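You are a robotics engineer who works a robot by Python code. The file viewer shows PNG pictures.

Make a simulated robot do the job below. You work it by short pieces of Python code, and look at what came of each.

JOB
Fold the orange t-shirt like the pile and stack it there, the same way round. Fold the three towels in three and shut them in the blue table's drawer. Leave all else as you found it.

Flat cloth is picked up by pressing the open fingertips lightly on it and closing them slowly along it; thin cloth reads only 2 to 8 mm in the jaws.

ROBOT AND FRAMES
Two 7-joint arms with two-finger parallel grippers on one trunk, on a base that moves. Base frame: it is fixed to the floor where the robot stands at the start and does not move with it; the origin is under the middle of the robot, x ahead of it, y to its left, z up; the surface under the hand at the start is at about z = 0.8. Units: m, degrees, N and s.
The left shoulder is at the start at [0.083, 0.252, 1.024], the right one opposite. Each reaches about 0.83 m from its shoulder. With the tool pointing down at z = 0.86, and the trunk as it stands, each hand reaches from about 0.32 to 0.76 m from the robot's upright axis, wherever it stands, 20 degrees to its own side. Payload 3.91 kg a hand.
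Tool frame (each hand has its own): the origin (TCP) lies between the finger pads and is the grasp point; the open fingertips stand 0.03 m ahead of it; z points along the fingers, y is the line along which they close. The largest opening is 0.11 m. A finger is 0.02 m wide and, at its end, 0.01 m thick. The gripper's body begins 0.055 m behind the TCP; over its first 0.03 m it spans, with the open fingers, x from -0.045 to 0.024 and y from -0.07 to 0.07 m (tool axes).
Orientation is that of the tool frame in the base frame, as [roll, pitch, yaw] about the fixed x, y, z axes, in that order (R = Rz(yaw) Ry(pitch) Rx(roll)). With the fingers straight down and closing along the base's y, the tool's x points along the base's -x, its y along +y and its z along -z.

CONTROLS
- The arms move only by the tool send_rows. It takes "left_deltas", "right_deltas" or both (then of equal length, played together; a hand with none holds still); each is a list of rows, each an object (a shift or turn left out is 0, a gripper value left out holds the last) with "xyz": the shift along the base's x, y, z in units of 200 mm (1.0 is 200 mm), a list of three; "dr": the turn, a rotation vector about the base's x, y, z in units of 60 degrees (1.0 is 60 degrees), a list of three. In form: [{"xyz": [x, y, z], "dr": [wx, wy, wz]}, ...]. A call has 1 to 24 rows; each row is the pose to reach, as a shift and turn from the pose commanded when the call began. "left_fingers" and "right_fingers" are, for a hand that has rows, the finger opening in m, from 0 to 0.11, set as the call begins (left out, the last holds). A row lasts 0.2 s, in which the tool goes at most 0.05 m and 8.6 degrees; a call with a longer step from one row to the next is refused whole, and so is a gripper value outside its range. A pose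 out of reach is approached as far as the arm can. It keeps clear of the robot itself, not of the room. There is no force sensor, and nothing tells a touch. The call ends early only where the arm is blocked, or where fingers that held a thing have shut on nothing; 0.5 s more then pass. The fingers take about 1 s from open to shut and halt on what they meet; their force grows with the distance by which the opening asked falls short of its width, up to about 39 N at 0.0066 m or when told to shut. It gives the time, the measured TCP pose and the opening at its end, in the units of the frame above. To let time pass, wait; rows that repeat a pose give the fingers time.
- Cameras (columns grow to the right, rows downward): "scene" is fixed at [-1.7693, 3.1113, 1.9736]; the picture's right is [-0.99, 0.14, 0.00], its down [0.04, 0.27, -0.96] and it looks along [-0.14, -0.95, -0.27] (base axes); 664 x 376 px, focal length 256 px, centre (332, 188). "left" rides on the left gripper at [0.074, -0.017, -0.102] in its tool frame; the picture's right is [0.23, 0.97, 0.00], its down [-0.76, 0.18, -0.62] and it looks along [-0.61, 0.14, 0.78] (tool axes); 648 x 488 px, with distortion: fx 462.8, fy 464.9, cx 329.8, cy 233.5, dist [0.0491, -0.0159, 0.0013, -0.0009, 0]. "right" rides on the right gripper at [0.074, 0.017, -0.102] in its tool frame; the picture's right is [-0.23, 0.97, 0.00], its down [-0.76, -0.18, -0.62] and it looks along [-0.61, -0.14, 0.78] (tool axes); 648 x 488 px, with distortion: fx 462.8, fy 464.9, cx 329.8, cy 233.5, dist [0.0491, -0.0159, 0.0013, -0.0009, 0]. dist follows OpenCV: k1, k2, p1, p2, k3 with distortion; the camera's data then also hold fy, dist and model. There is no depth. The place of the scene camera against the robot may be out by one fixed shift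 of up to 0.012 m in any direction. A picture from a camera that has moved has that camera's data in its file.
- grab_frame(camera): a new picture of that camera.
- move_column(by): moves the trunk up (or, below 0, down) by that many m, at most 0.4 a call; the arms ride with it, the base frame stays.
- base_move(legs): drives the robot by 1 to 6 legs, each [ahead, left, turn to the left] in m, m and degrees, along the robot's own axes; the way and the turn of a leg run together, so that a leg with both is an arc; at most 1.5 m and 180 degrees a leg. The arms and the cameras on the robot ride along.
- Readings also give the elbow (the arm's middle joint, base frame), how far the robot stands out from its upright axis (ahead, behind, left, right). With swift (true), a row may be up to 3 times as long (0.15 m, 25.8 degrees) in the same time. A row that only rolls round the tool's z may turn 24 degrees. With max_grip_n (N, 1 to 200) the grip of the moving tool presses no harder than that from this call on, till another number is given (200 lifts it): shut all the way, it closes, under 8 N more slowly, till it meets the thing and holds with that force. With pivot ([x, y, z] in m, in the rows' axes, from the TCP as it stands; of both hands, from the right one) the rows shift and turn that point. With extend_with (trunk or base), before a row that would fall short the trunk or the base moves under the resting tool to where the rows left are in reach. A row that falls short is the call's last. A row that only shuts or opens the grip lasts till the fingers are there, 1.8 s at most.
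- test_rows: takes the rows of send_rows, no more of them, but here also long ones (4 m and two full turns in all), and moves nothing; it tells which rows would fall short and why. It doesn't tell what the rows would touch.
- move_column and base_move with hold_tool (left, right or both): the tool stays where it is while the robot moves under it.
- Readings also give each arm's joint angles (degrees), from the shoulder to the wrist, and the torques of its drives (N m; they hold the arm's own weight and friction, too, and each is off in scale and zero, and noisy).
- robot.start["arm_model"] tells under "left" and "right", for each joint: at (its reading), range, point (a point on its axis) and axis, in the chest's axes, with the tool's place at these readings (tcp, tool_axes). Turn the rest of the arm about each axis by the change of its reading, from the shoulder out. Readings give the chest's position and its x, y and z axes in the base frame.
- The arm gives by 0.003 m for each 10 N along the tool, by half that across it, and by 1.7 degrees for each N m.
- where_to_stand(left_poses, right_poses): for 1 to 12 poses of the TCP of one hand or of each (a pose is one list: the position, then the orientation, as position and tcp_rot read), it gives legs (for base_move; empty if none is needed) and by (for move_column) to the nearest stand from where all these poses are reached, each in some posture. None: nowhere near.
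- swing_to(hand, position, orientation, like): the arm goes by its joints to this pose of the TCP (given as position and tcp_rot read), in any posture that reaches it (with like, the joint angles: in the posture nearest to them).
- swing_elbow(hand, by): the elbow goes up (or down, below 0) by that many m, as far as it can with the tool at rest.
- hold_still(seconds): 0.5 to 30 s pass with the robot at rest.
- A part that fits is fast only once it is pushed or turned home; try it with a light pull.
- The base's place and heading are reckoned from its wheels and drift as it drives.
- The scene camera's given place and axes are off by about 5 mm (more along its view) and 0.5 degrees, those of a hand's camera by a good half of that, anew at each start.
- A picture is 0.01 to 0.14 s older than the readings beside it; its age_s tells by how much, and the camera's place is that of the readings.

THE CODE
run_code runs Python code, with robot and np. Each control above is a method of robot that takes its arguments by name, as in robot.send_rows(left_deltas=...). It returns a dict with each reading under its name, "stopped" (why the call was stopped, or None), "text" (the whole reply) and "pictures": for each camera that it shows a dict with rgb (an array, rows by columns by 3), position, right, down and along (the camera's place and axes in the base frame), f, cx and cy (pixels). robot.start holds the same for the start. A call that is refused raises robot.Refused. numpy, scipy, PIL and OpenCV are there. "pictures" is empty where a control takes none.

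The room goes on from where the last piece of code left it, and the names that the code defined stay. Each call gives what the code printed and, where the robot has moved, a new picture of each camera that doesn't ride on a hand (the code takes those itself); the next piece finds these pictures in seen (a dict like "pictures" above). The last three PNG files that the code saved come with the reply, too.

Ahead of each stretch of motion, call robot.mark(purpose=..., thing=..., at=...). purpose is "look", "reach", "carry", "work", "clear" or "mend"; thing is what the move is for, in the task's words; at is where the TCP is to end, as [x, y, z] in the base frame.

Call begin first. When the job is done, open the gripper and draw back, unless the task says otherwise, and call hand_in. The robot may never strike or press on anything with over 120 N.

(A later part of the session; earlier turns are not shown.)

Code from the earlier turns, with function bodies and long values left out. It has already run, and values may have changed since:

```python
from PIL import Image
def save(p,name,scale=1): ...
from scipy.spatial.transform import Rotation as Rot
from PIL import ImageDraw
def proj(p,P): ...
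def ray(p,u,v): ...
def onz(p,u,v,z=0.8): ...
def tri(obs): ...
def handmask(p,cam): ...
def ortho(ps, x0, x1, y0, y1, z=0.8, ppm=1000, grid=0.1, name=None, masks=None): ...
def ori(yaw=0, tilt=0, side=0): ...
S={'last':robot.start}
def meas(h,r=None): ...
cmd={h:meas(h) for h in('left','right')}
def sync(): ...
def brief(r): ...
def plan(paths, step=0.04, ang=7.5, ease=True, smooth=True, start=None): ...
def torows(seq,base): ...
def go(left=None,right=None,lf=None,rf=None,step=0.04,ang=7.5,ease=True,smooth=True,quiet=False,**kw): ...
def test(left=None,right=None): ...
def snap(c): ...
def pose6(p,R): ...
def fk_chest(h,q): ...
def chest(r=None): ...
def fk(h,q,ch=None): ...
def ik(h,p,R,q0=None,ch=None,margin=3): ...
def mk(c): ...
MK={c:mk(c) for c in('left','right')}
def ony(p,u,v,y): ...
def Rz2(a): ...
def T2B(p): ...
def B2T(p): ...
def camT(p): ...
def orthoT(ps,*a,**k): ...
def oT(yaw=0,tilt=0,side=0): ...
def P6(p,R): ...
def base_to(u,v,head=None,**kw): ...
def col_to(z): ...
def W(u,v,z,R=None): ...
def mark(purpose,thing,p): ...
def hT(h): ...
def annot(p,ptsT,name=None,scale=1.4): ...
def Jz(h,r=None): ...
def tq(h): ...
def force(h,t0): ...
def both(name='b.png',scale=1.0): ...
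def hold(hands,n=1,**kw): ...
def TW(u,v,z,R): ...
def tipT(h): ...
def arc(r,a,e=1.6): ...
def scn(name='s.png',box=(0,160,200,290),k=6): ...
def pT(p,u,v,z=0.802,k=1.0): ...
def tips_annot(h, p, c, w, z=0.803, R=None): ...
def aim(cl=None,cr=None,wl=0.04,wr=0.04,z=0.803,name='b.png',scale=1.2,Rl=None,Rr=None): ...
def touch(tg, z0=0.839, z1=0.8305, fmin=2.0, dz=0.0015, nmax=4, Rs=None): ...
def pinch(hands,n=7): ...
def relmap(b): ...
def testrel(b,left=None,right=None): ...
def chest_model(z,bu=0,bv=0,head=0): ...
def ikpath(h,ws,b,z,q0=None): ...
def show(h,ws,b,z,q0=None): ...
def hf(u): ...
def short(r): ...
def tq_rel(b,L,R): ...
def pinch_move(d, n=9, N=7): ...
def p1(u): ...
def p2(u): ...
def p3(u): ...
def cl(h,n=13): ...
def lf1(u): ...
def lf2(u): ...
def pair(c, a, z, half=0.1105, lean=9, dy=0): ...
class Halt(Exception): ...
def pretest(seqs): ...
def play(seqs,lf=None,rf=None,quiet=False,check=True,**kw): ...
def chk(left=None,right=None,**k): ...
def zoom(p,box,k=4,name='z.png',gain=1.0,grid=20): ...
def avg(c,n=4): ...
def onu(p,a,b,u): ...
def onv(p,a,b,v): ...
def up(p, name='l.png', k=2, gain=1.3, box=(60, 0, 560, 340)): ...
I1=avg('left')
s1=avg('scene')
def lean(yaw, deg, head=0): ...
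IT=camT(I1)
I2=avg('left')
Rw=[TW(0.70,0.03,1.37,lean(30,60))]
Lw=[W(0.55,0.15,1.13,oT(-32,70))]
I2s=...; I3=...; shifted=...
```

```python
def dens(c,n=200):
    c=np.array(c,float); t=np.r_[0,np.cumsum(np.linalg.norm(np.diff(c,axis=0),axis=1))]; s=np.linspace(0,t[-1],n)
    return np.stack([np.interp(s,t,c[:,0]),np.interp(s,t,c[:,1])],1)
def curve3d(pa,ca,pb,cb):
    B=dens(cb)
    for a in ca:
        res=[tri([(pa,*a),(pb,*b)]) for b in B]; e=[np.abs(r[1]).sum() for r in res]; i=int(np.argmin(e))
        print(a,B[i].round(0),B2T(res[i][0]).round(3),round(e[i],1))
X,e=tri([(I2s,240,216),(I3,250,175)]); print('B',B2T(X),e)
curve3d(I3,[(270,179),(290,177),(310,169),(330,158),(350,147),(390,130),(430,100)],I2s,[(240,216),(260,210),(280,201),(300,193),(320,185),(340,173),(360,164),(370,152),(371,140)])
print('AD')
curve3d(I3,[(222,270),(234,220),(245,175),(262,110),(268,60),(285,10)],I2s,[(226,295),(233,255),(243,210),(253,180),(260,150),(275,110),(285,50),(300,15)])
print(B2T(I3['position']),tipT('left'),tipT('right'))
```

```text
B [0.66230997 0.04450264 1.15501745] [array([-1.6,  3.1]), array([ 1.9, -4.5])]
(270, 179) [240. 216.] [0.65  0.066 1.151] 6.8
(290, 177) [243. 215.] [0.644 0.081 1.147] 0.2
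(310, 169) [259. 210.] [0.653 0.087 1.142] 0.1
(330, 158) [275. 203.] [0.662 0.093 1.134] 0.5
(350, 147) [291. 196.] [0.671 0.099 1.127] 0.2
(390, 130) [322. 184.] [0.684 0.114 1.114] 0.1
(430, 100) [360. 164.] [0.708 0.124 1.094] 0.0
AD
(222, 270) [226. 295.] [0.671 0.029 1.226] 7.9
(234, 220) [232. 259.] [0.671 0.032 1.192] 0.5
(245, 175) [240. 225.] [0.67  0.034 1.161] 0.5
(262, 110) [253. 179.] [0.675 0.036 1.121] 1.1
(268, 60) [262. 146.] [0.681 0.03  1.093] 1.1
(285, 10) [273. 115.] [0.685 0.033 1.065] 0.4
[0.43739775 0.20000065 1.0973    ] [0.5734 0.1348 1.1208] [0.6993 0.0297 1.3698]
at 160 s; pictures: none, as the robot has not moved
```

```python
for p,R,nm in[((0.62,0.0,1.32),lean(0,20),'0,20'),((0.62,0.0,1.32),lean(0,30,-60),'0,30,-60'),((0.6,0.0,1.32),lean(-10,30,-80),'-10,30,-80'),((0.62,-0.05,1.32),lean(-10,35,-60),'-10,35,-60'),((0.58,-0.05,1.31),lean(-10,10,-60),'-10,10')]:
    print(nm); chk([W(0.47,0.20,1.09,oT(-32,70))],[TW(*p,R)])
```

```text
0,20
None
0,30,-60
right hand would fall short: row 7, 8 (row 7: the arm would meet the robot's body; short by 0.009 m and 6.0 degrees; no clear posture reaches the last pose from here; it does with the base 0.1 m ahead and 0.0 to the left; it does with the tool turned by [15.0, -21.0, 14.0] degrees about the base axes; with extend_with the robot looks for a place from which the rows are in reach)
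-10,30,-80
right hand would fall short: row 7, 8, 9, 10 (row 7: the arm would meet the robot's body; short by 0.006 m and 5.0 degrees; no clear posture reaches the last pose from here; it does with the base 0.071 m ahead and 0.071 to the left; it does with the tool turned by [12.0, -24.0, 14.0] degrees about the base axes; with extend_with the robot looks for a place from which the rows are in reach)
-10,35,-60
None
-10,10
None
at 162 s; pictures: scene
```

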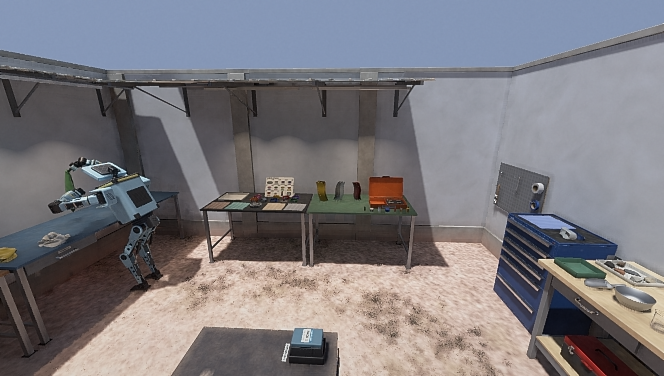

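```python
Lw=[W(0.50,0.15,1.10,oT(-38,68))]; Rw=[TW(0.63,-0.03,1.32,lean(-10,12,-60))]
go(left=Lw,right=Rw,step=0.025,ang=6)
I4=avg('left'); up(I4,k=2.5); both();
```

```text
Traceback (most recent call last):
  File "code65", line 3, in <module>
    go(left=Lw,right=Rw,step=0.025,ang=6)
    ~~^^^^^^^^^^^^^^^^^^^^^^^^^^^^^^^^^^^
  File "code3", line 70, in go
    return play(plan(paths,step,ang,ease,smooth),lf,rf,quiet,**kw)
  File "code47", line 10, in play
    if t: raise Halt('not moved: '+t)
          ^^^^^^^^^^^^^^^^^^^^^^^^^^^
Halt: not moved: right hand would fall short: row 9, 10, 11, 12 (row 9: the arm is stretched; short by 0.007 m and 7.0 degrees; no clear posture reaches the last pose from here; it does with the base 0.2 m ahead and 0.0 to the left; it does with the tool turned by [12.0, -27.0, 6.0] degrees about the base axes; with extend_with the robot looks for a place from which the rows are in reach)
at 163 s; pictures: scene
```

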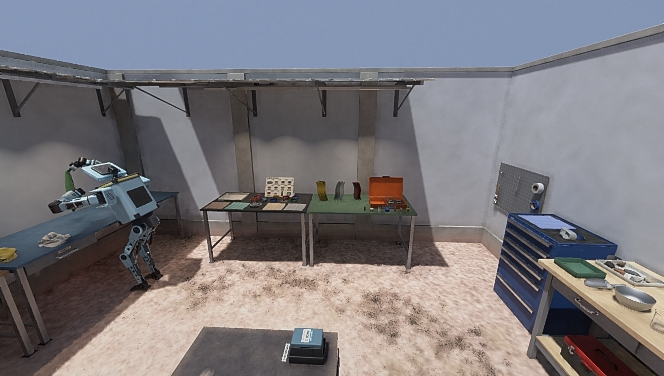

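```python
Lw=[W(0.49,0.14,1.10,oT(-42,66))]
for Rw in([TW(0.61,-0.04,1.315,lean(-10,20,-45))],[TW(0.60,-0.05,1.31,lean(-10,20,-45))],[TW(0.58,-0.05,1.31,lean(-10,10,-60))]):
    if chk(Lw,Rw,step=0.025,ang=6): break
go(left=Lw,right=Rw,step=0.025,ang=6)
I4=avg('left'); up(I4,k=2.5); both();
```

```text
None
t=166.0 stopped=None
 left p=[0.5076, 0.0401, 1.0998] rot=[-179.9, 65.9, 126.5] w=0.0502 q=[101.8, 38.9, -78.3, 128.7, 33.4, -56.5, 59.9]
 right p=[0.5839, -0.1521, 1.3428] rot=[-168.3, 16.3, 160.3] w=0.0035 q=[145.3, 2.6, -85.1, 33.2, 82.7, -115.1, 35.3]
 base=[0.0234, 0.12, -12.0] chest=[0.0547, 0.1148, 1.1846] trunk=[-0.437, 0.078]
at 166 s; pictures: scene, l.png, b.png
```

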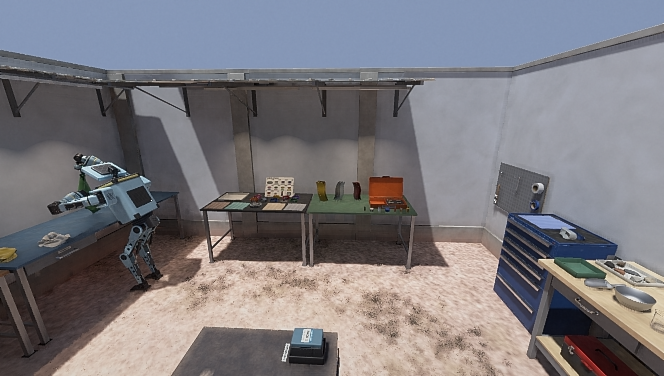

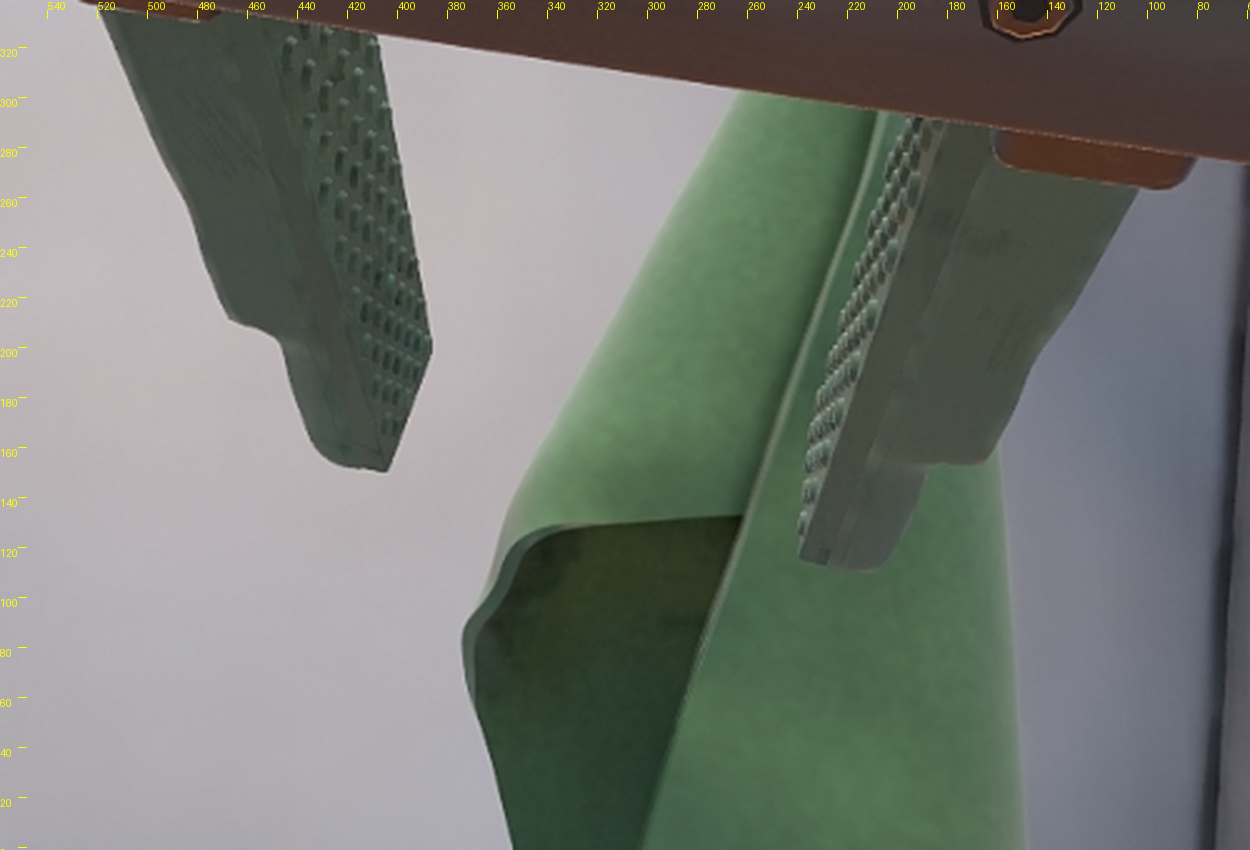

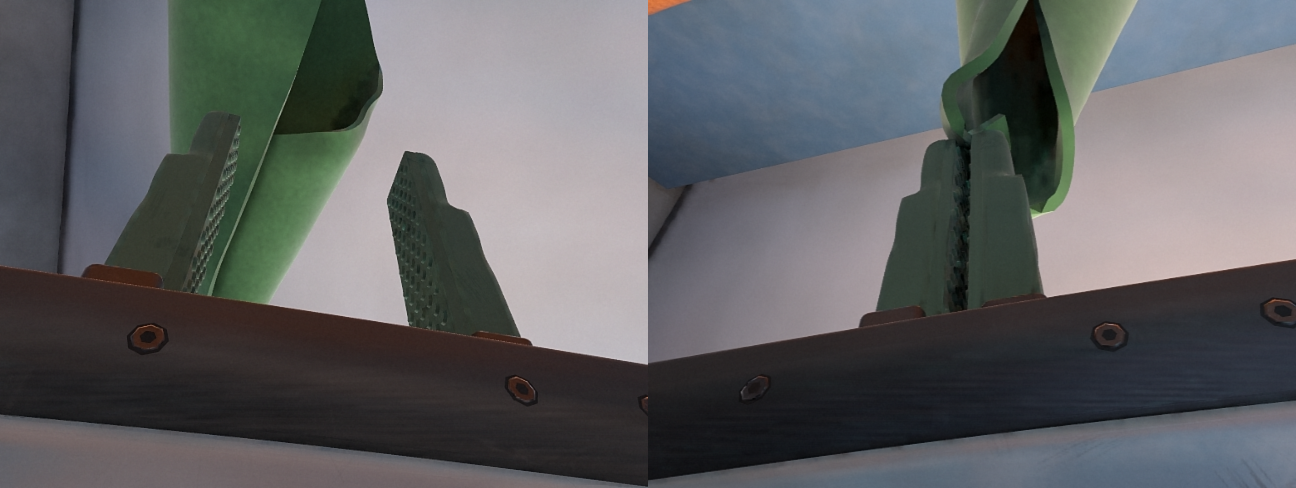

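```python
Lw=[W(0.50,0.17,1.04,oT(-55,62)),W(0.52,0.19,1.02,oT(-68,60))]
Rw=[TW(0.61,-0.04,1.35,lean(40,32,-15)),TW(0.60,-0.03,1.41,lean(85,55,0))]
go(left=Lw,right=Rw,step=0.025,ang=6)
I5=avg('left'); up(I5,k=2.5); both();
```

```text
t=173.2 stopped=None
 left p=[0.5469, 0.0831, 1.0201] rot=[-179.9, 60.3, 100.6] w=0.0502 q=[111.9, 47.9, -100.5, 110.9, 96.3, -20.0, -12.0]
 right p=[0.5582, -0.1432, 1.4275] rot=[-125.2, 4.2, -104.3] w=0.0035 q=[149.8, 27.0, -79.5, 80.8, 74.5, -89.3, -32.8]
 base=[0.0234, 0.12, -12.0] chest=[0.0546, 0.1149, 1.1856] trunk=[-0.437, 0.078]
at 174 s; pictures: scene, l.png, b.png
```

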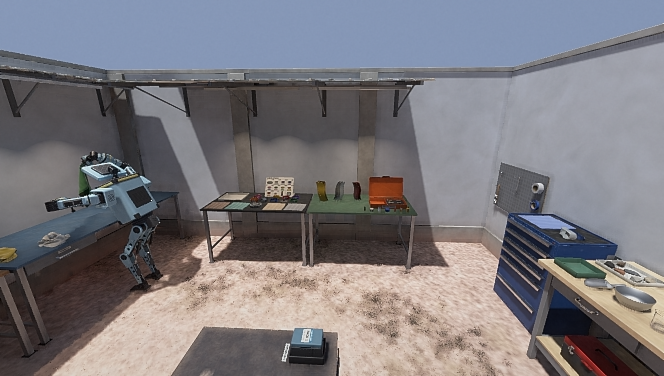

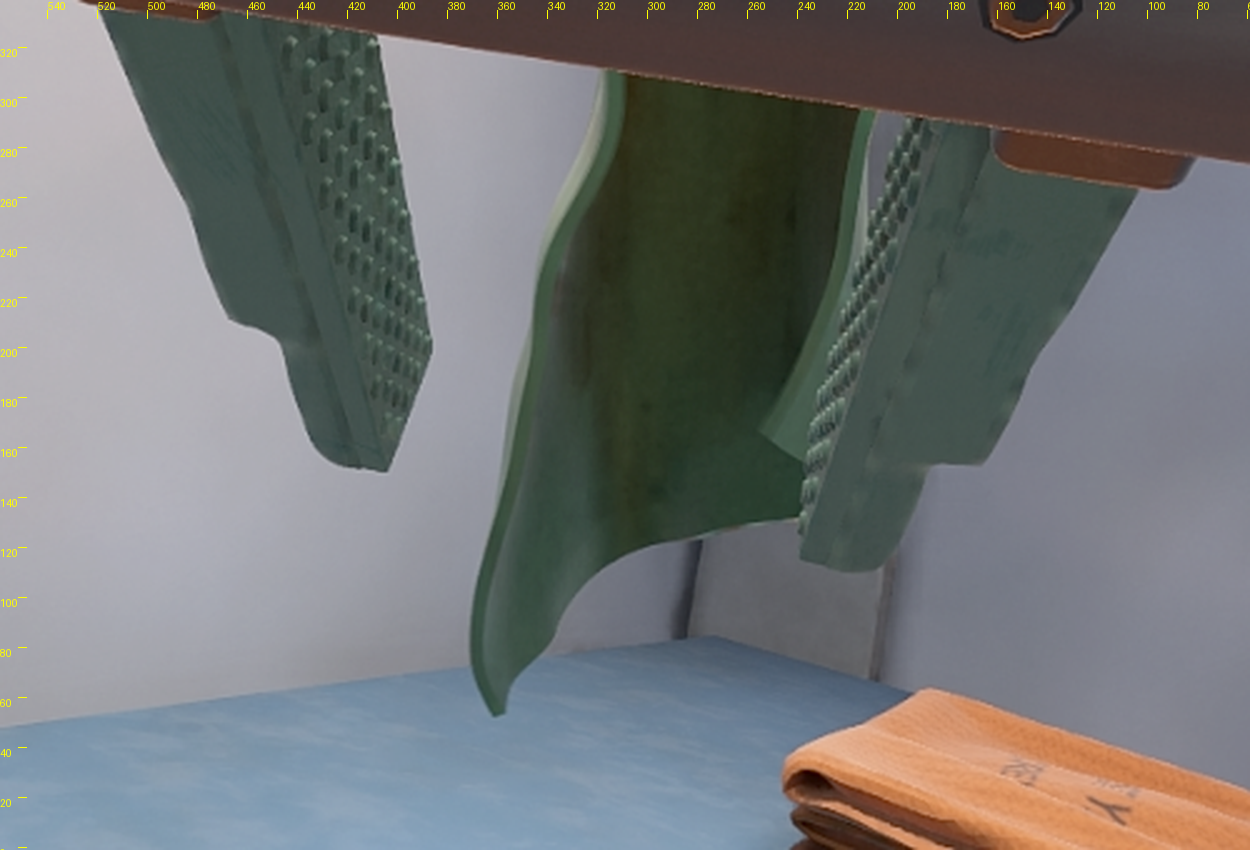

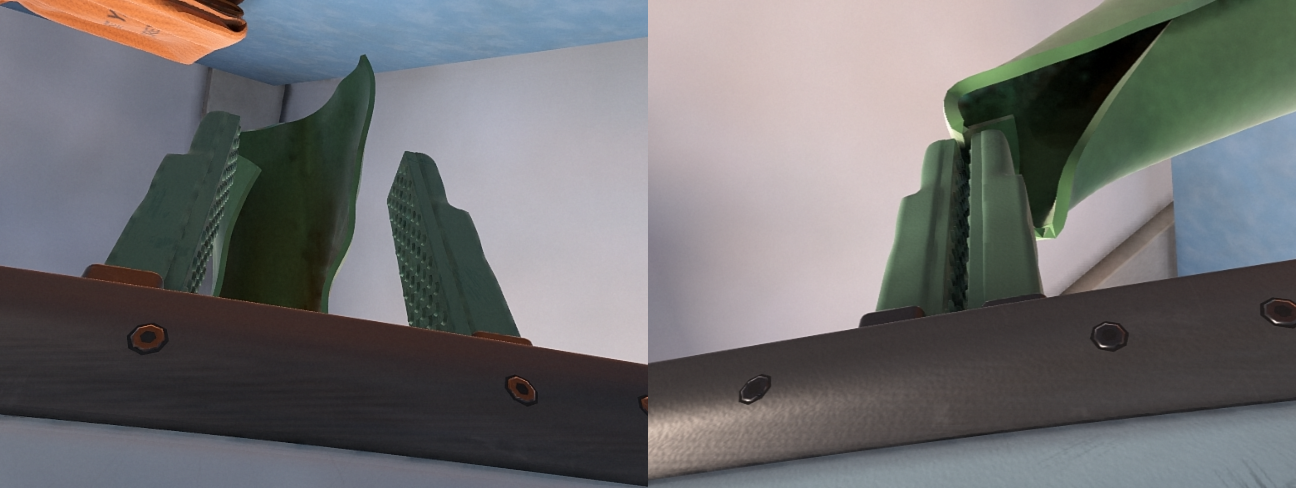

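```python
X,e=tri([(shifted(I1,[0.02,-0.03,0.05]),338,62),(I5,255,167)]); print(B2T(X),e)
for v in(-0.03,0,0.03): print(onv(camT(I5),255,167,v))
Lw=[TW(0.585,0.085,1.015,oT(-92,70))]
go(left=Lw,step=0.025,ang=6)
I6=avg('left'); up(I6,k=2.5);
```

```text
[ 0.57066064 -0.00240468  1.01964089] [array([-5. , -2.1]), array([7.6, 3. ])]
[ 0.575 -0.03   1.02 ]
[0.564 0.    1.019]
[0.553 0.03  1.017]
t=175.9 stopped=None
 left p=[0.597, -0.0047, 1.0254] rot=[-179.7, 70.1, 76.8] w=0.0502 q=[94.2, 24.7, -73.6, 71.5, 133.6, -52.0, -69.8]
 right p=[0.5579, -0.143, 1.4278] rot=[-125.2, 4.2, -104.3] w=0.0035 q=[150.0, 26.9, -79.5, 80.6, 74.5, -89.5, -32.8]
 base=[0.0234, 0.12, -12.0] chest=[0.0546, 0.1151, 1.1845] trunk=[-0.437, 0.078]
at 176 s; pictures: scene, l.png
```

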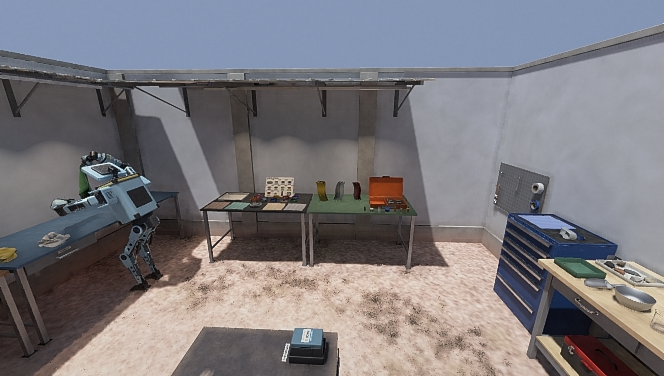

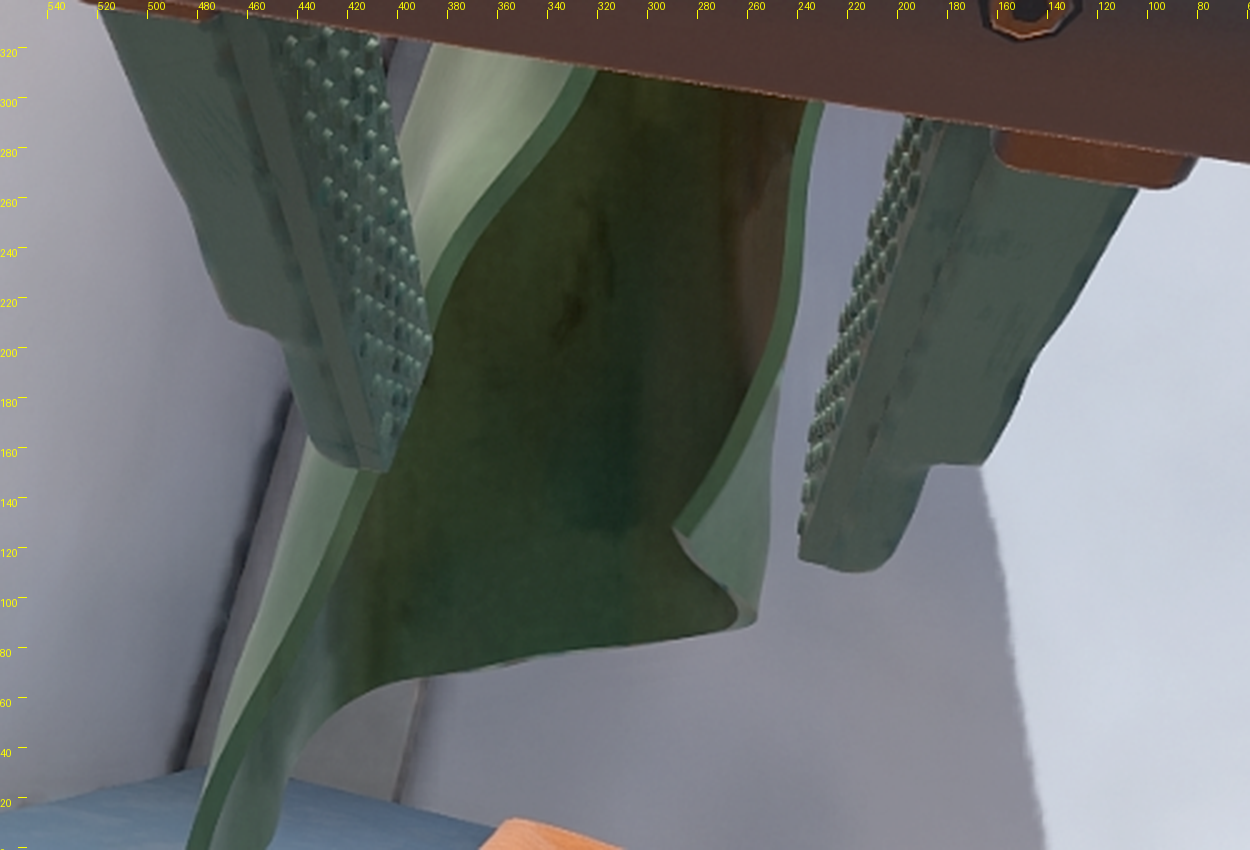

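```python
X,e=tri([(I5,254,168),(I6,288,127)]); print('D',B2T(X),e)
curve3d(I6,[(275,143),(262,165),(248,200),(241,250)],I5,[(254,168),(243,182),(233,200),(225,225),(218,260),(212,295)])
X2,e=tri([(I5,360,53),(I1 and shifted(I1,[0.02,-0.03,0.05]),412,0)]); print('C',B2T(X2),e)
```

```text
D [ 0.56754672 -0.01145551  1.01946428] [array([ 0. , -0.4]), array([-0. ,  0.5])]
(275, 143) [245. 179.] [ 0.562 -0.01   1.028] 0.2
(262, 165) [235. 197.] [ 0.558 -0.012  1.042] 0.1
(248, 200) [225. 225.] [ 0.554 -0.01   1.061] 0.2
(241, 250) [217. 266.] [ 0.554 -0.014  1.092] 0.2
C [ 0.65597641 -0.03321514  0.91712587] [array([11.4,  3.5]), array([-8., -2.])]
at 176 s; pictures: none, as the robot has not moved
```

```python
mark('reach','second corner of the green towel',[0.557,-0.04,1.03])
go(left=[TW(0.568,0.02,1.036,oT(-98,72)),TW(0.557,-0.041,1.029,oT(-100,72))],step=0.025,ang=6,quiet=True)
I7=avg('left',2); up(I7,'a.png',k=2)
hold(['left'],1,lf=0,max_grip_n=200)
I8=avg('left',2); up(I8,k=2);
```

```text
t=178.8 stopped=None
 left p=[0.5482, -0.124, 1.0381] rot=[-179.8, 71.9, 68.9] w=0.0032 q=[95.8, 6.5, -73.3, 59.0, 132.6, -53.8, -71.3]
 right p=[0.5581, -0.1434, 1.4275] rot=[-125.3, 4.3, -104.4] w=0.0035 q=[149.9, 26.9, -79.5, 80.6, 74.5, -89.4, -32.7]
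 base=[0.0234, 0.12, -12.0] chest=[0.0546, 0.1149, 1.1849] trunk=[-0.437, 0.078]
at 179 s; pictures: scene, a.png, l.png
```

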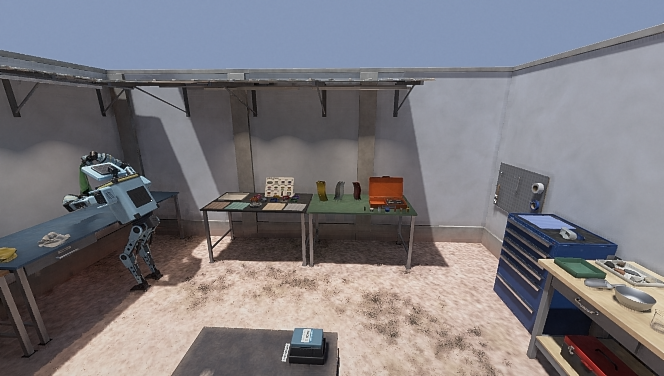

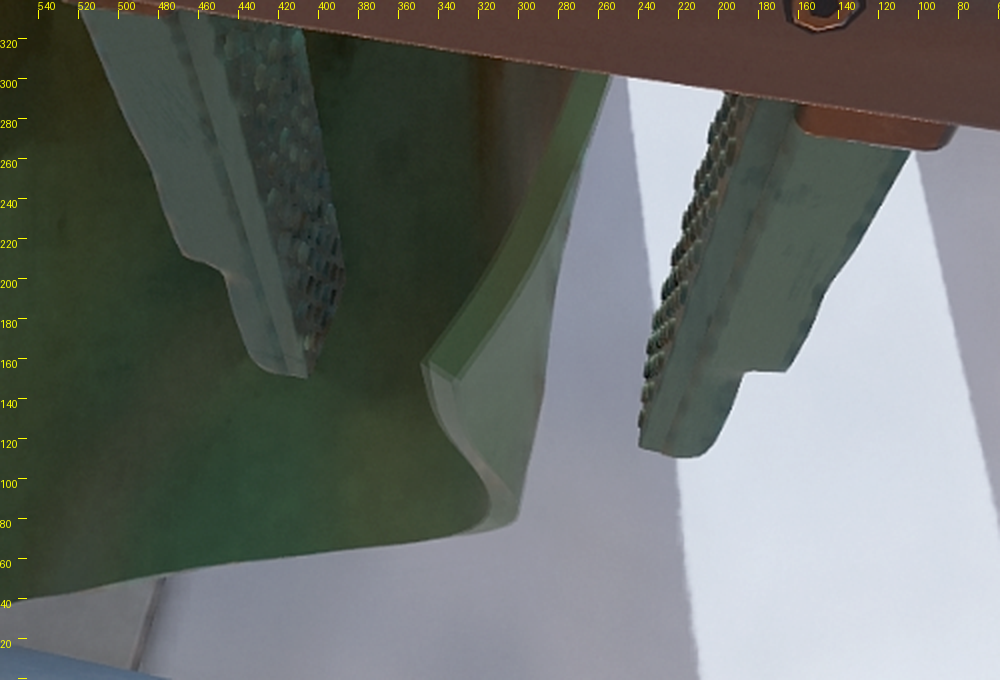

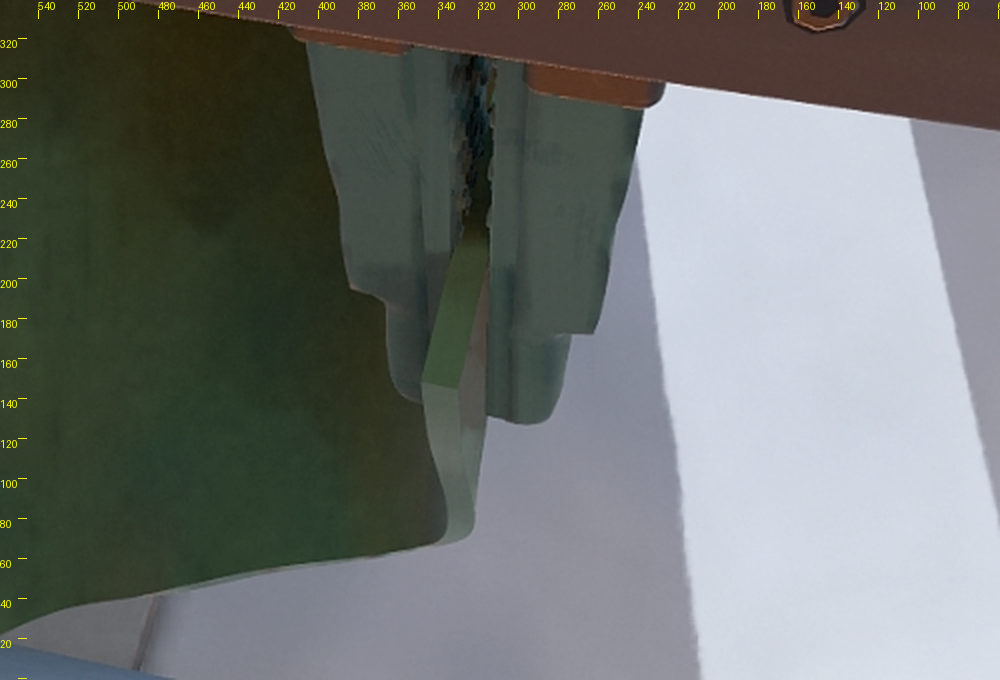

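```python
mark('work','spread the green towel',[0.6,0.125,1.15])
def sp(f,d):
    m=np.array([0.58,-0.035,1.22])*(1-f)+np.array([0.60,0.125,1.13])*f; a=np.radians(90*f)
    e=np.array([-0.11*(1-f),np.sin(a),-np.cos(a)]); e/=np.linalg.norm(e); return m+e*d/2,m-e*d/2
RsR=[lean(45,42,0),lean(0,28,10),lean(-40,22,45),lean(-70,25,85)]
RsL=[oT(-97,60),oT(-94,45),oT(-92,30),oT(-90,15)]
pp=[sp(f,d) for f,d in[(0.25,0.37),(0.5,0.36),(0.75,0.365),(1,0.38)]]
Lw=[TW(*p[0],R) for p,R in zip(pp,RsL)]; Rw=[TW(*p[1],R) for p,R in zip(pp,RsR)]
go(left=Lw,right=Rw,step=0.035,ang=8.3)
J1=both(scale=1.2); s1=avg('scene'); zoom(s1,(40,150,160,250),9,'s.png',1.4,10);
```

```text
t=183.8 stopped=None
 left p=[0.6516, 0.1974, 1.1592] rot=[-179.8, 14.8, 78.8] w=0.0032 q=[131.1, 30.8, -93.5, 64.5, 114.1, -93.8, -53.2]
 right p=[0.5717, -0.1943, 1.1573] rot=[168.5, -22.7, 101.0] w=0.0035 q=[119.7, 34.0, -74.1, 67.7, 107.3, -93.8, 107.9]
 base=[0.0234, 0.12, -12.0] chest=[0.0547, 0.1149, 1.1847] trunk=[-0.437, 0.078]
at 184 s; pictures: scene, b.png, s.png
```

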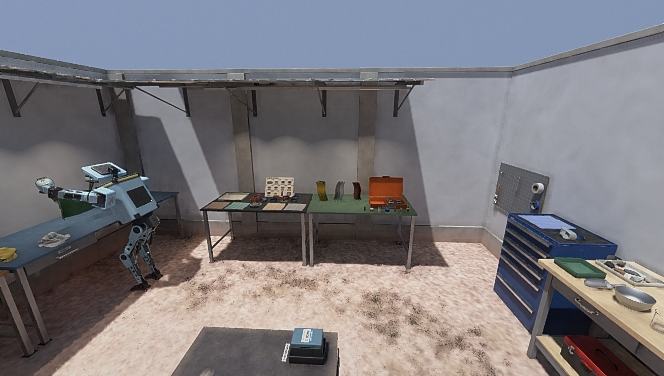

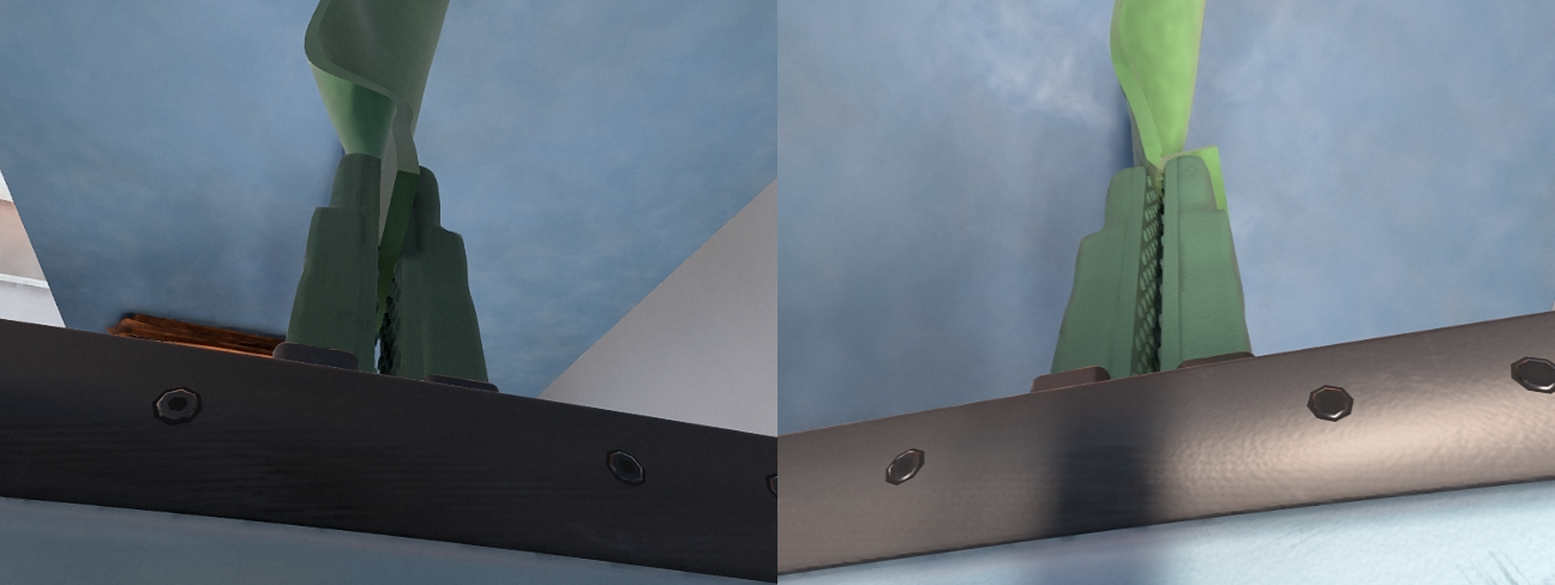

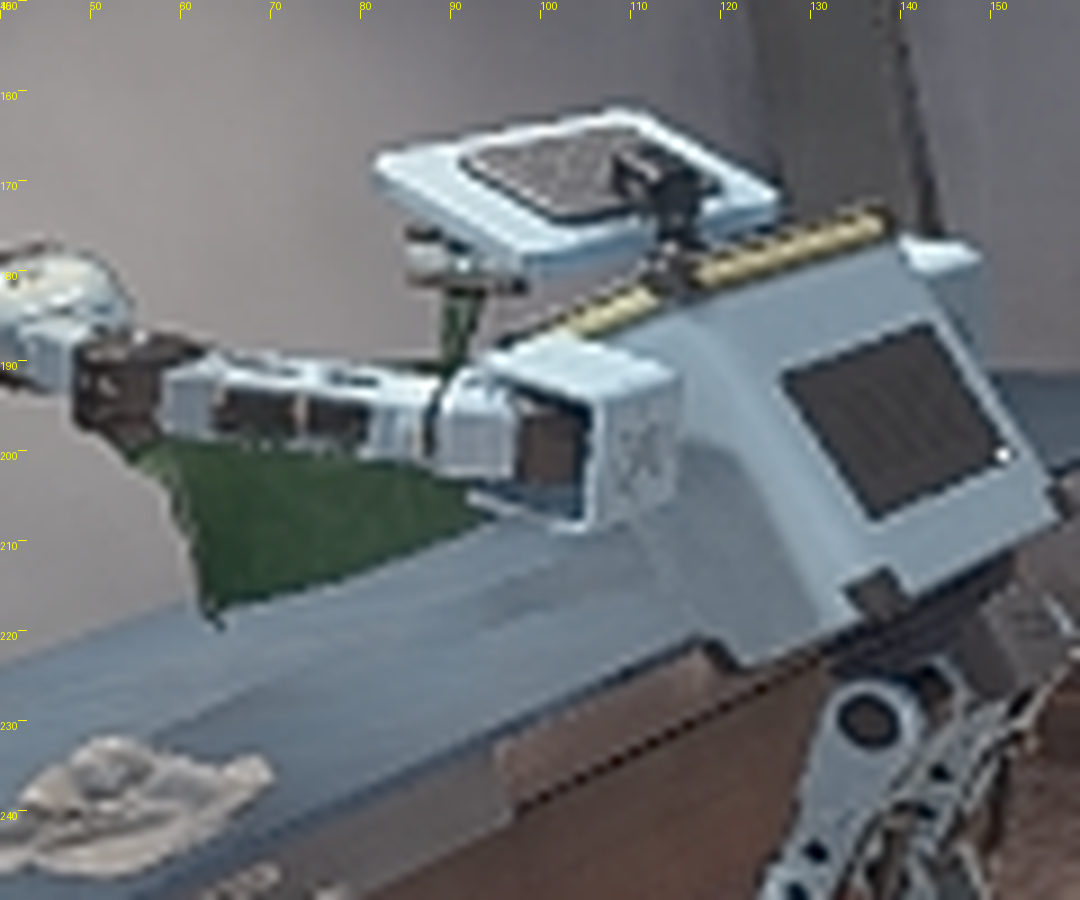

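```python
vl,vr=0.317,-0.067
def layp(v,Rs): return [TW(u,v,z,R) for (u,z),R in zip([(0.632,1.075),(0.61,1.035),(0.545,0.995),(0.455,0.93),(0.385,0.865),(0.34,0.822)],Rs)]
Lw=layp(vl,[oT(-90,15),oT(-90,15),oT(-90,13,2),oT(-90,12,4),oT(-90,10,6),oT(-90,10,8)])
Rw=layp(vr,[lean(-72,25,85),lean(-74,25,85),lean(-76,25,80),lean(-78,25,78),lean(-80,25,75),lean(-80,25,72)])
go(left=Lw,right=Rw,step=0.03)
J2=both('a.png',scale=1.2)
mark('clear','green towel',[0.45,0.125,1.1])
Lw=[TW(0.335,vl,0.822,oT(-90,10,6)),TW(0.295,vl+0.005,0.826,oT(-90,8,-6))]
Rw=[TW(0.335,vr,0.822,lean(-80,25,76)),TW(0.295,vr-0.005,0.828,lean(-80,22,105))]
go(left=Lw,right=Rw,step=0.012,ang=4,lf=0.04,rf=0.04,quiet=True)
J3=both(scale=1.2)
```

```text
t=190.9 stopped=None
 left p=[0.392, 0.2486, 0.8509] rot=[172.2, 9.9, 78.9] w=0.0032 q=[105.7, 57.1, -114.6, 136.3, 56.9, -62.1, -1.6]
 right p=[0.3132, -0.1433, 0.8489] rot=[167.8, -22.3, 91.0] w=0.0035 q=[82.0, 67.1, -90.3, 133.5, 63.4, -52.9, 148.2]
 base=[0.0234, 0.12, -12.0] chest=[0.0548, 0.1149, 1.1854] trunk=[-0.437, 0.078]
at 192 s; pictures: scene, a.png, b.png
```

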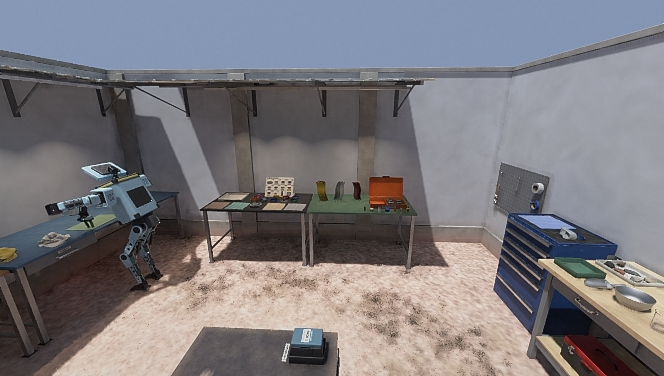

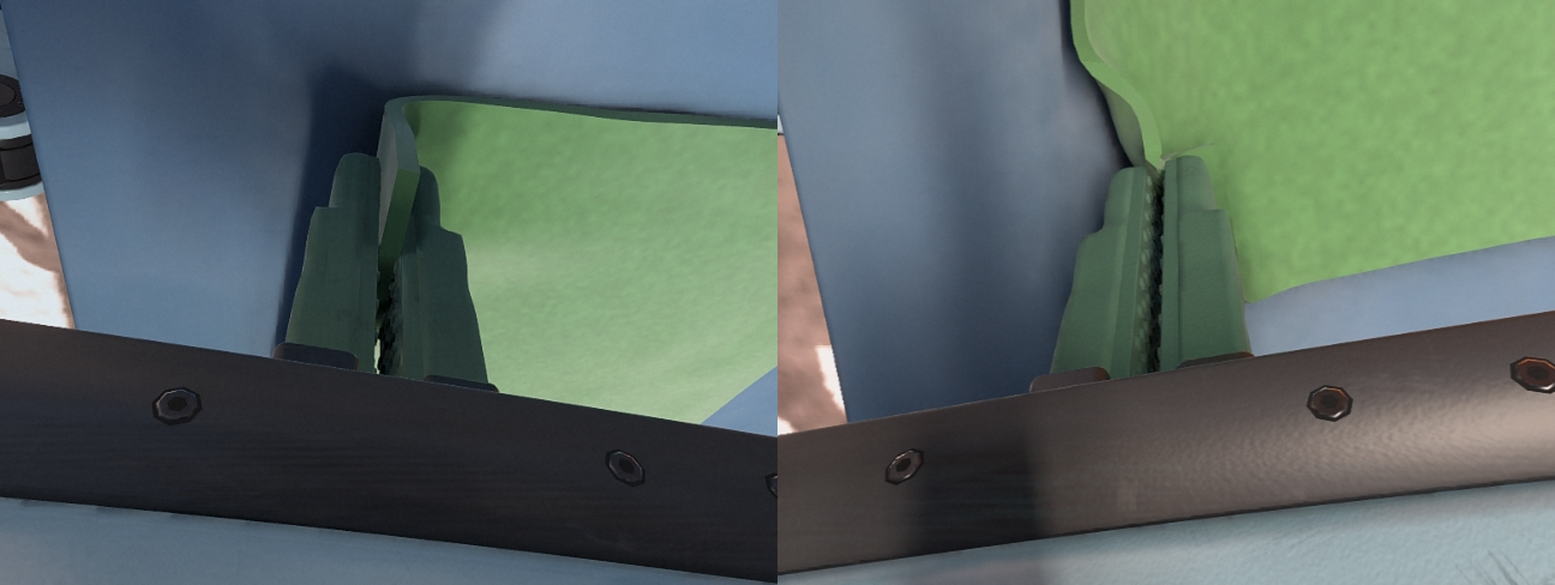

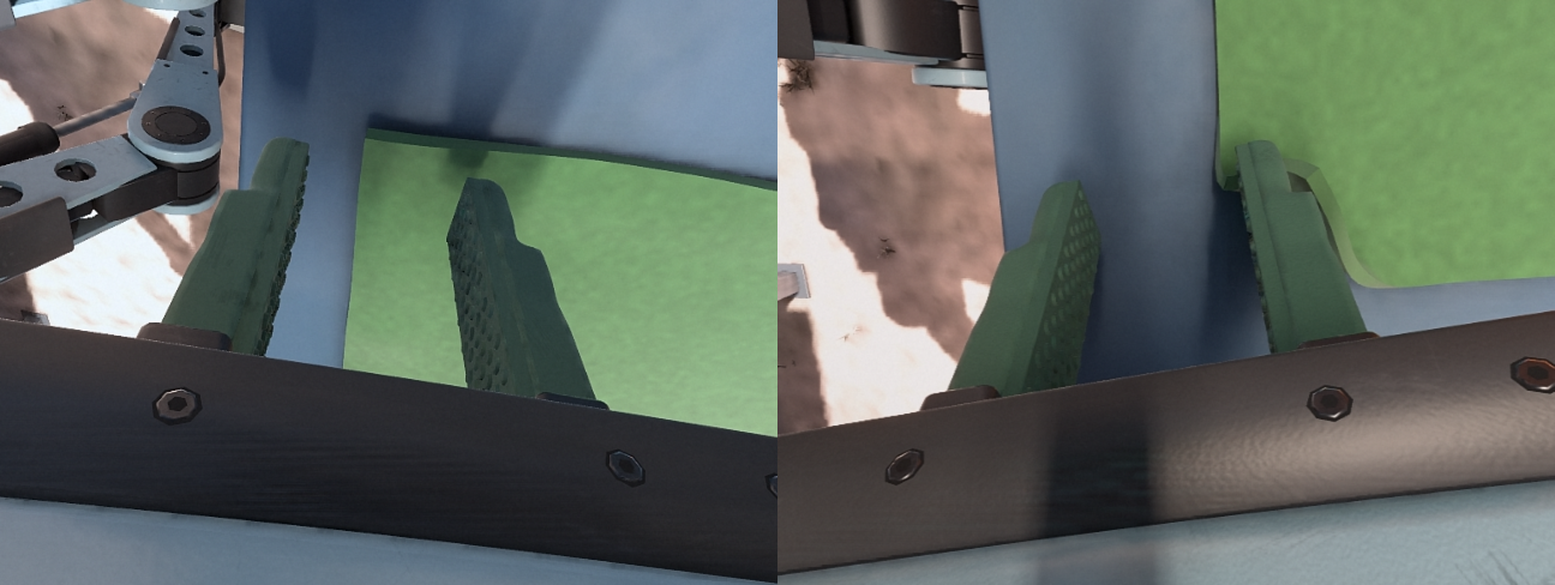

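```python
Lw=[TW(0.293,vl+0.005,0.84,oT(-88,7,-7)),W(0.31,0.34,0.95,oT(-60,0,-3)),W(0.345,0.33,1.06,oT(-15,-2))]
Rw=[TW(0.27,vr-0.008,0.835,lean(-78,22,118)),W(0.30,-0.09,0.95,oT(-50,-8,5)),W(0.345,-0.08,1.06,oT(0,-2))]
go(left=Lw,right=Rw,step=0.035)
J4=both(scale=1.2)
orthoT([J4['left'],J4['right']],0.22,0.72,-0.25,0.55,z=0.804,ppm=1500,grid=0.05,name='o.png',masks=[MK['left'],MK['right']]);
```

```text
t=195.4 stopped=None
 left p=[0.4036, 0.2555, 1.0606] rot=[179.8, -2.2, 153.6] w=0.0400 q=[135.3, 53.2, -100.0, 132.7, 107.4, -88.2, 63.3]
 right p=[0.3221, -0.1469, 1.0602] rot=[180.0, -2.2, 168.7] w=0.0406 q=[116.3, 51.9, -79.0, 131.8, 103.3, -99.2, 80.8]
 base=[0.0234, 0.12, -12.0] chest=[0.0549, 0.115, 1.1843] trunk=[-0.437, 0.078]
at 195 s; pictures: scene, b.png, o.png
```

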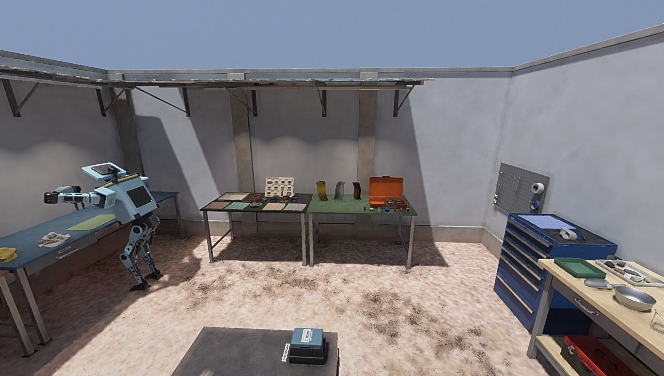

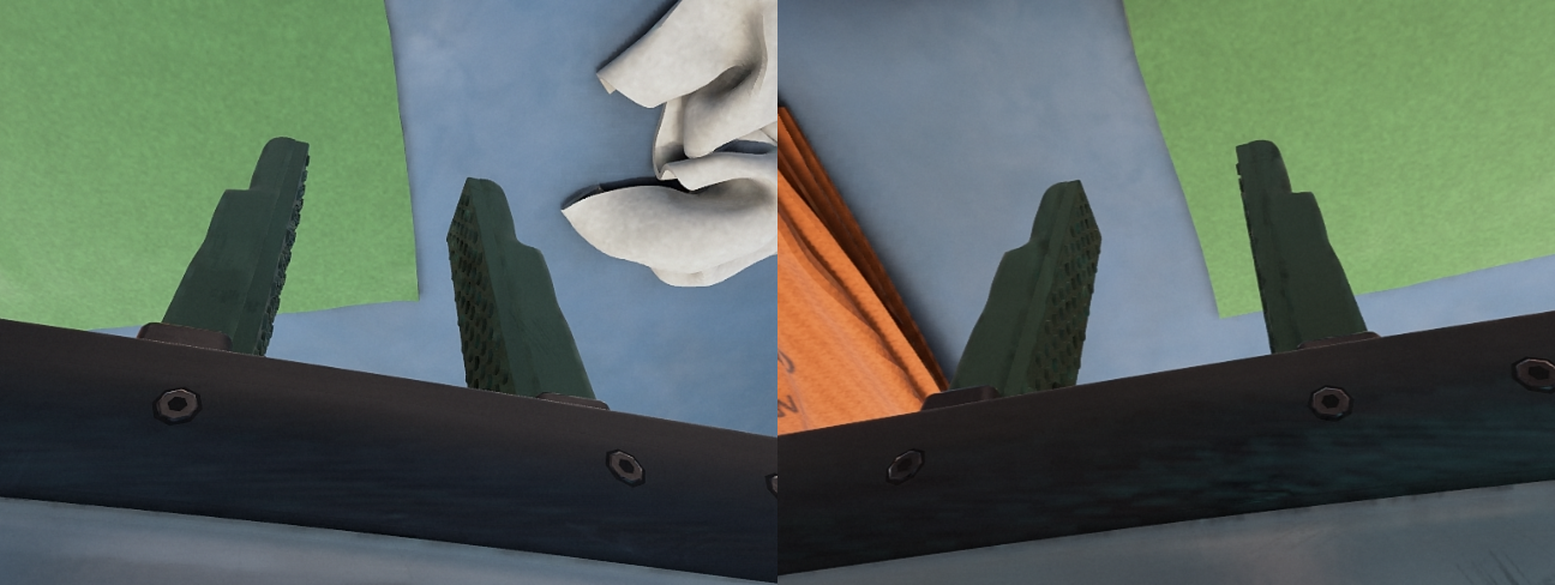

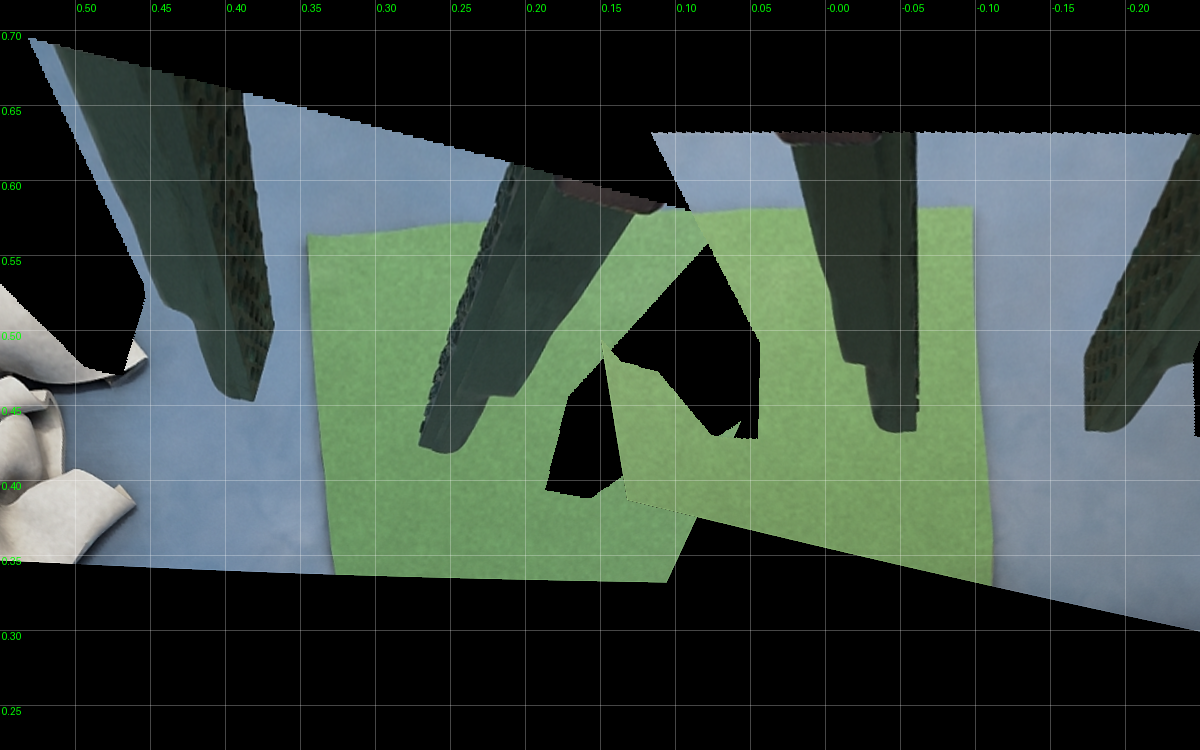

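```python
class Tw:
    def __init__(s,c,ang,L): s.c=np.array(c,float); s.ang=ang; s.L=L; s.a=np.array([-np.sin(np.radians(ang)),np.cos(np.radians(ang))]); s.b=np.array([s.a[1],-s.a[0]])
    def p(s,t,b=0): return s.c+s.a*t+s.b*b
    def W(s,t,z,side=0,b=0,tilt=0): return TW(*s.p(t,b),z,oT(s.ang,tilt,side))
tw=Tw((0.434,0.1155),3.2,0.441)
mark('reach','left end of the green towel',[*tw.p(0.204),0.832])
go(left=[tw.W(0.204,0.84,-4)],right=[W(0.42,-0.19,1.02,oT(3))],lf=0.038,rf=0.038,quiet=True)
K1=aim(tw.p(0.204),None,0.038)
```

```text
at 197 s; pictures: scene, b.png
```

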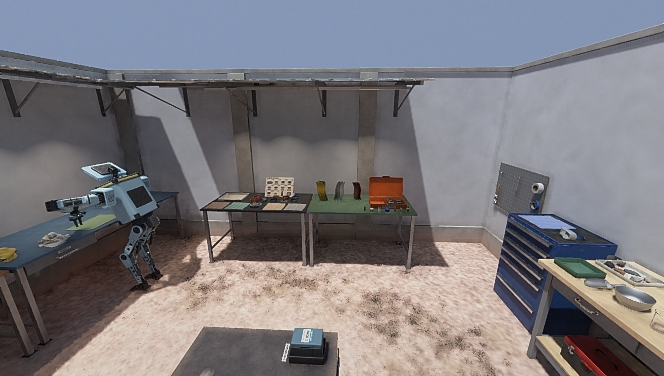

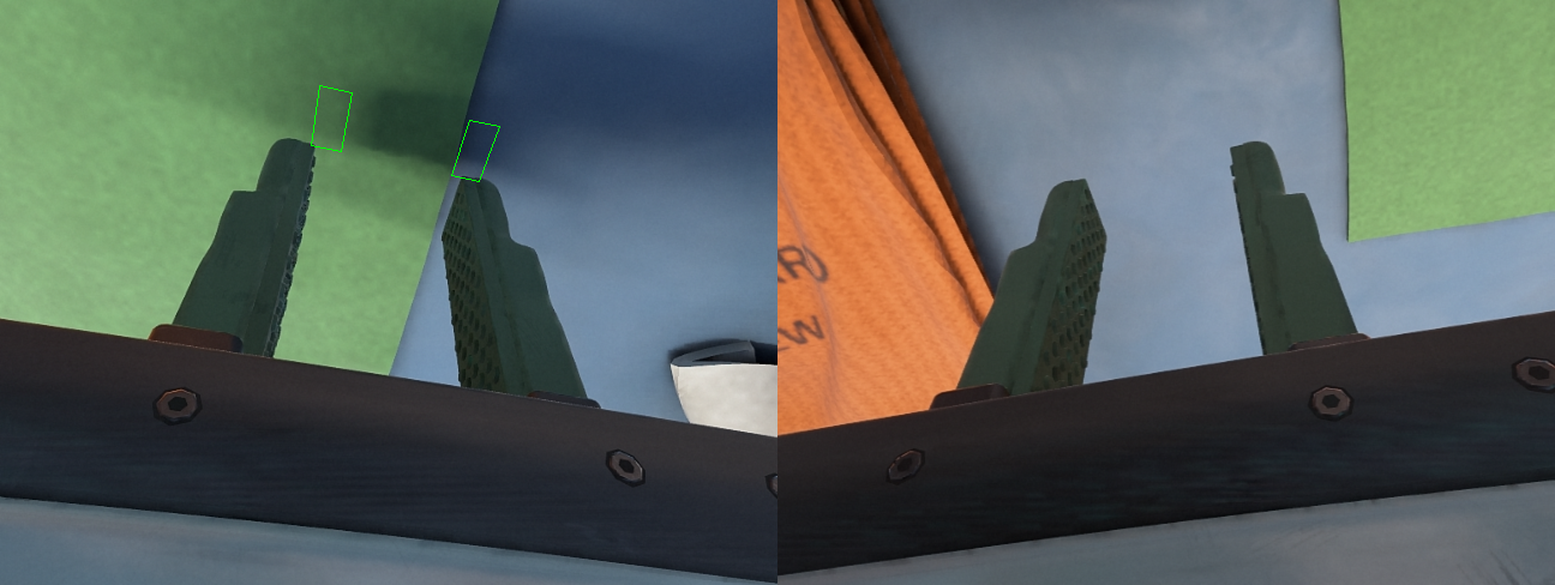

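```python
def edge_pinch(h,tw,t,sg,b=0,zt=0.8005,follow=0.015,n=8):
    # sg=+1: edge on the +a side (outer finger there)
    go(**{h:[tw.W(t,0.812,-4*sg,b)]},quiet=True,step=0.03)
    t0=tq(h); go(**{h:[tw.W(t,zt,-4*sg,b)]},quiet=True); print('lag %.4f'%(meas(h)[0][2]-cmd[h][0][2]),force(h,t0))
    seq=[tw.W(t-sg*follow*(i+1)/n,zt,-sg*(4+3*(i+1)/n),b) for i in range(n)]
    play({h:seq},lf=0 if h=='left' else None,rf=0 if h=='right' else None,max_grip_n=7.5,quiet=True)
    hold([h],1,lf=0 if h=='left' else None,rf=0 if h=='right' else None,max_grip_n=200,quiet=True); print('w',S['last'][h+'_grip_width'])
edge_pinch('left',tw,0.205,+1)
K2=both('a.png',scale=1.2)
mark('work','fold the green towel in three',[*tw.p(-0.014),0.85])
if S['last']['left_grip_width']>0.002:
    go(left=[tw.W(0.185,0.825,-5),tw.W(0.155,0.87,0),tw.W(0.09,0.903,10)],step=0.03)
    K3=both(scale=1.2); s1=avg('scene'); zoom(s1,(40,170,140,250),10,'s.png',1.4,10);
```

```text
lag 0.0018 (array([-0.7, -0. ,  2.9]), 2.5)
w 0.0032
t=203.1 stopped=None
 left p=[0.4606, 0.1106, 0.9329] rot=[170.0, -0.2, 171.8] w=0.0032 q=[118.8, 19.6, -107.3, 104.8, 91.8, -83.9, 87.7]
 right p=[0.374, -0.2693, 1.0201] rot=[180.0, -0.2, 171.6] w=0.0374 q=[109.5, 64.5, -80.5, 118.4, 92.2, -96.6, 50.5]
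 base=[0.0234, 0.12, -12.0] chest=[0.0545, 0.1151, 1.1855] trunk=[-0.437, 0.078]
at 203 s; pictures: scene, a.png, b.png, s.png
```

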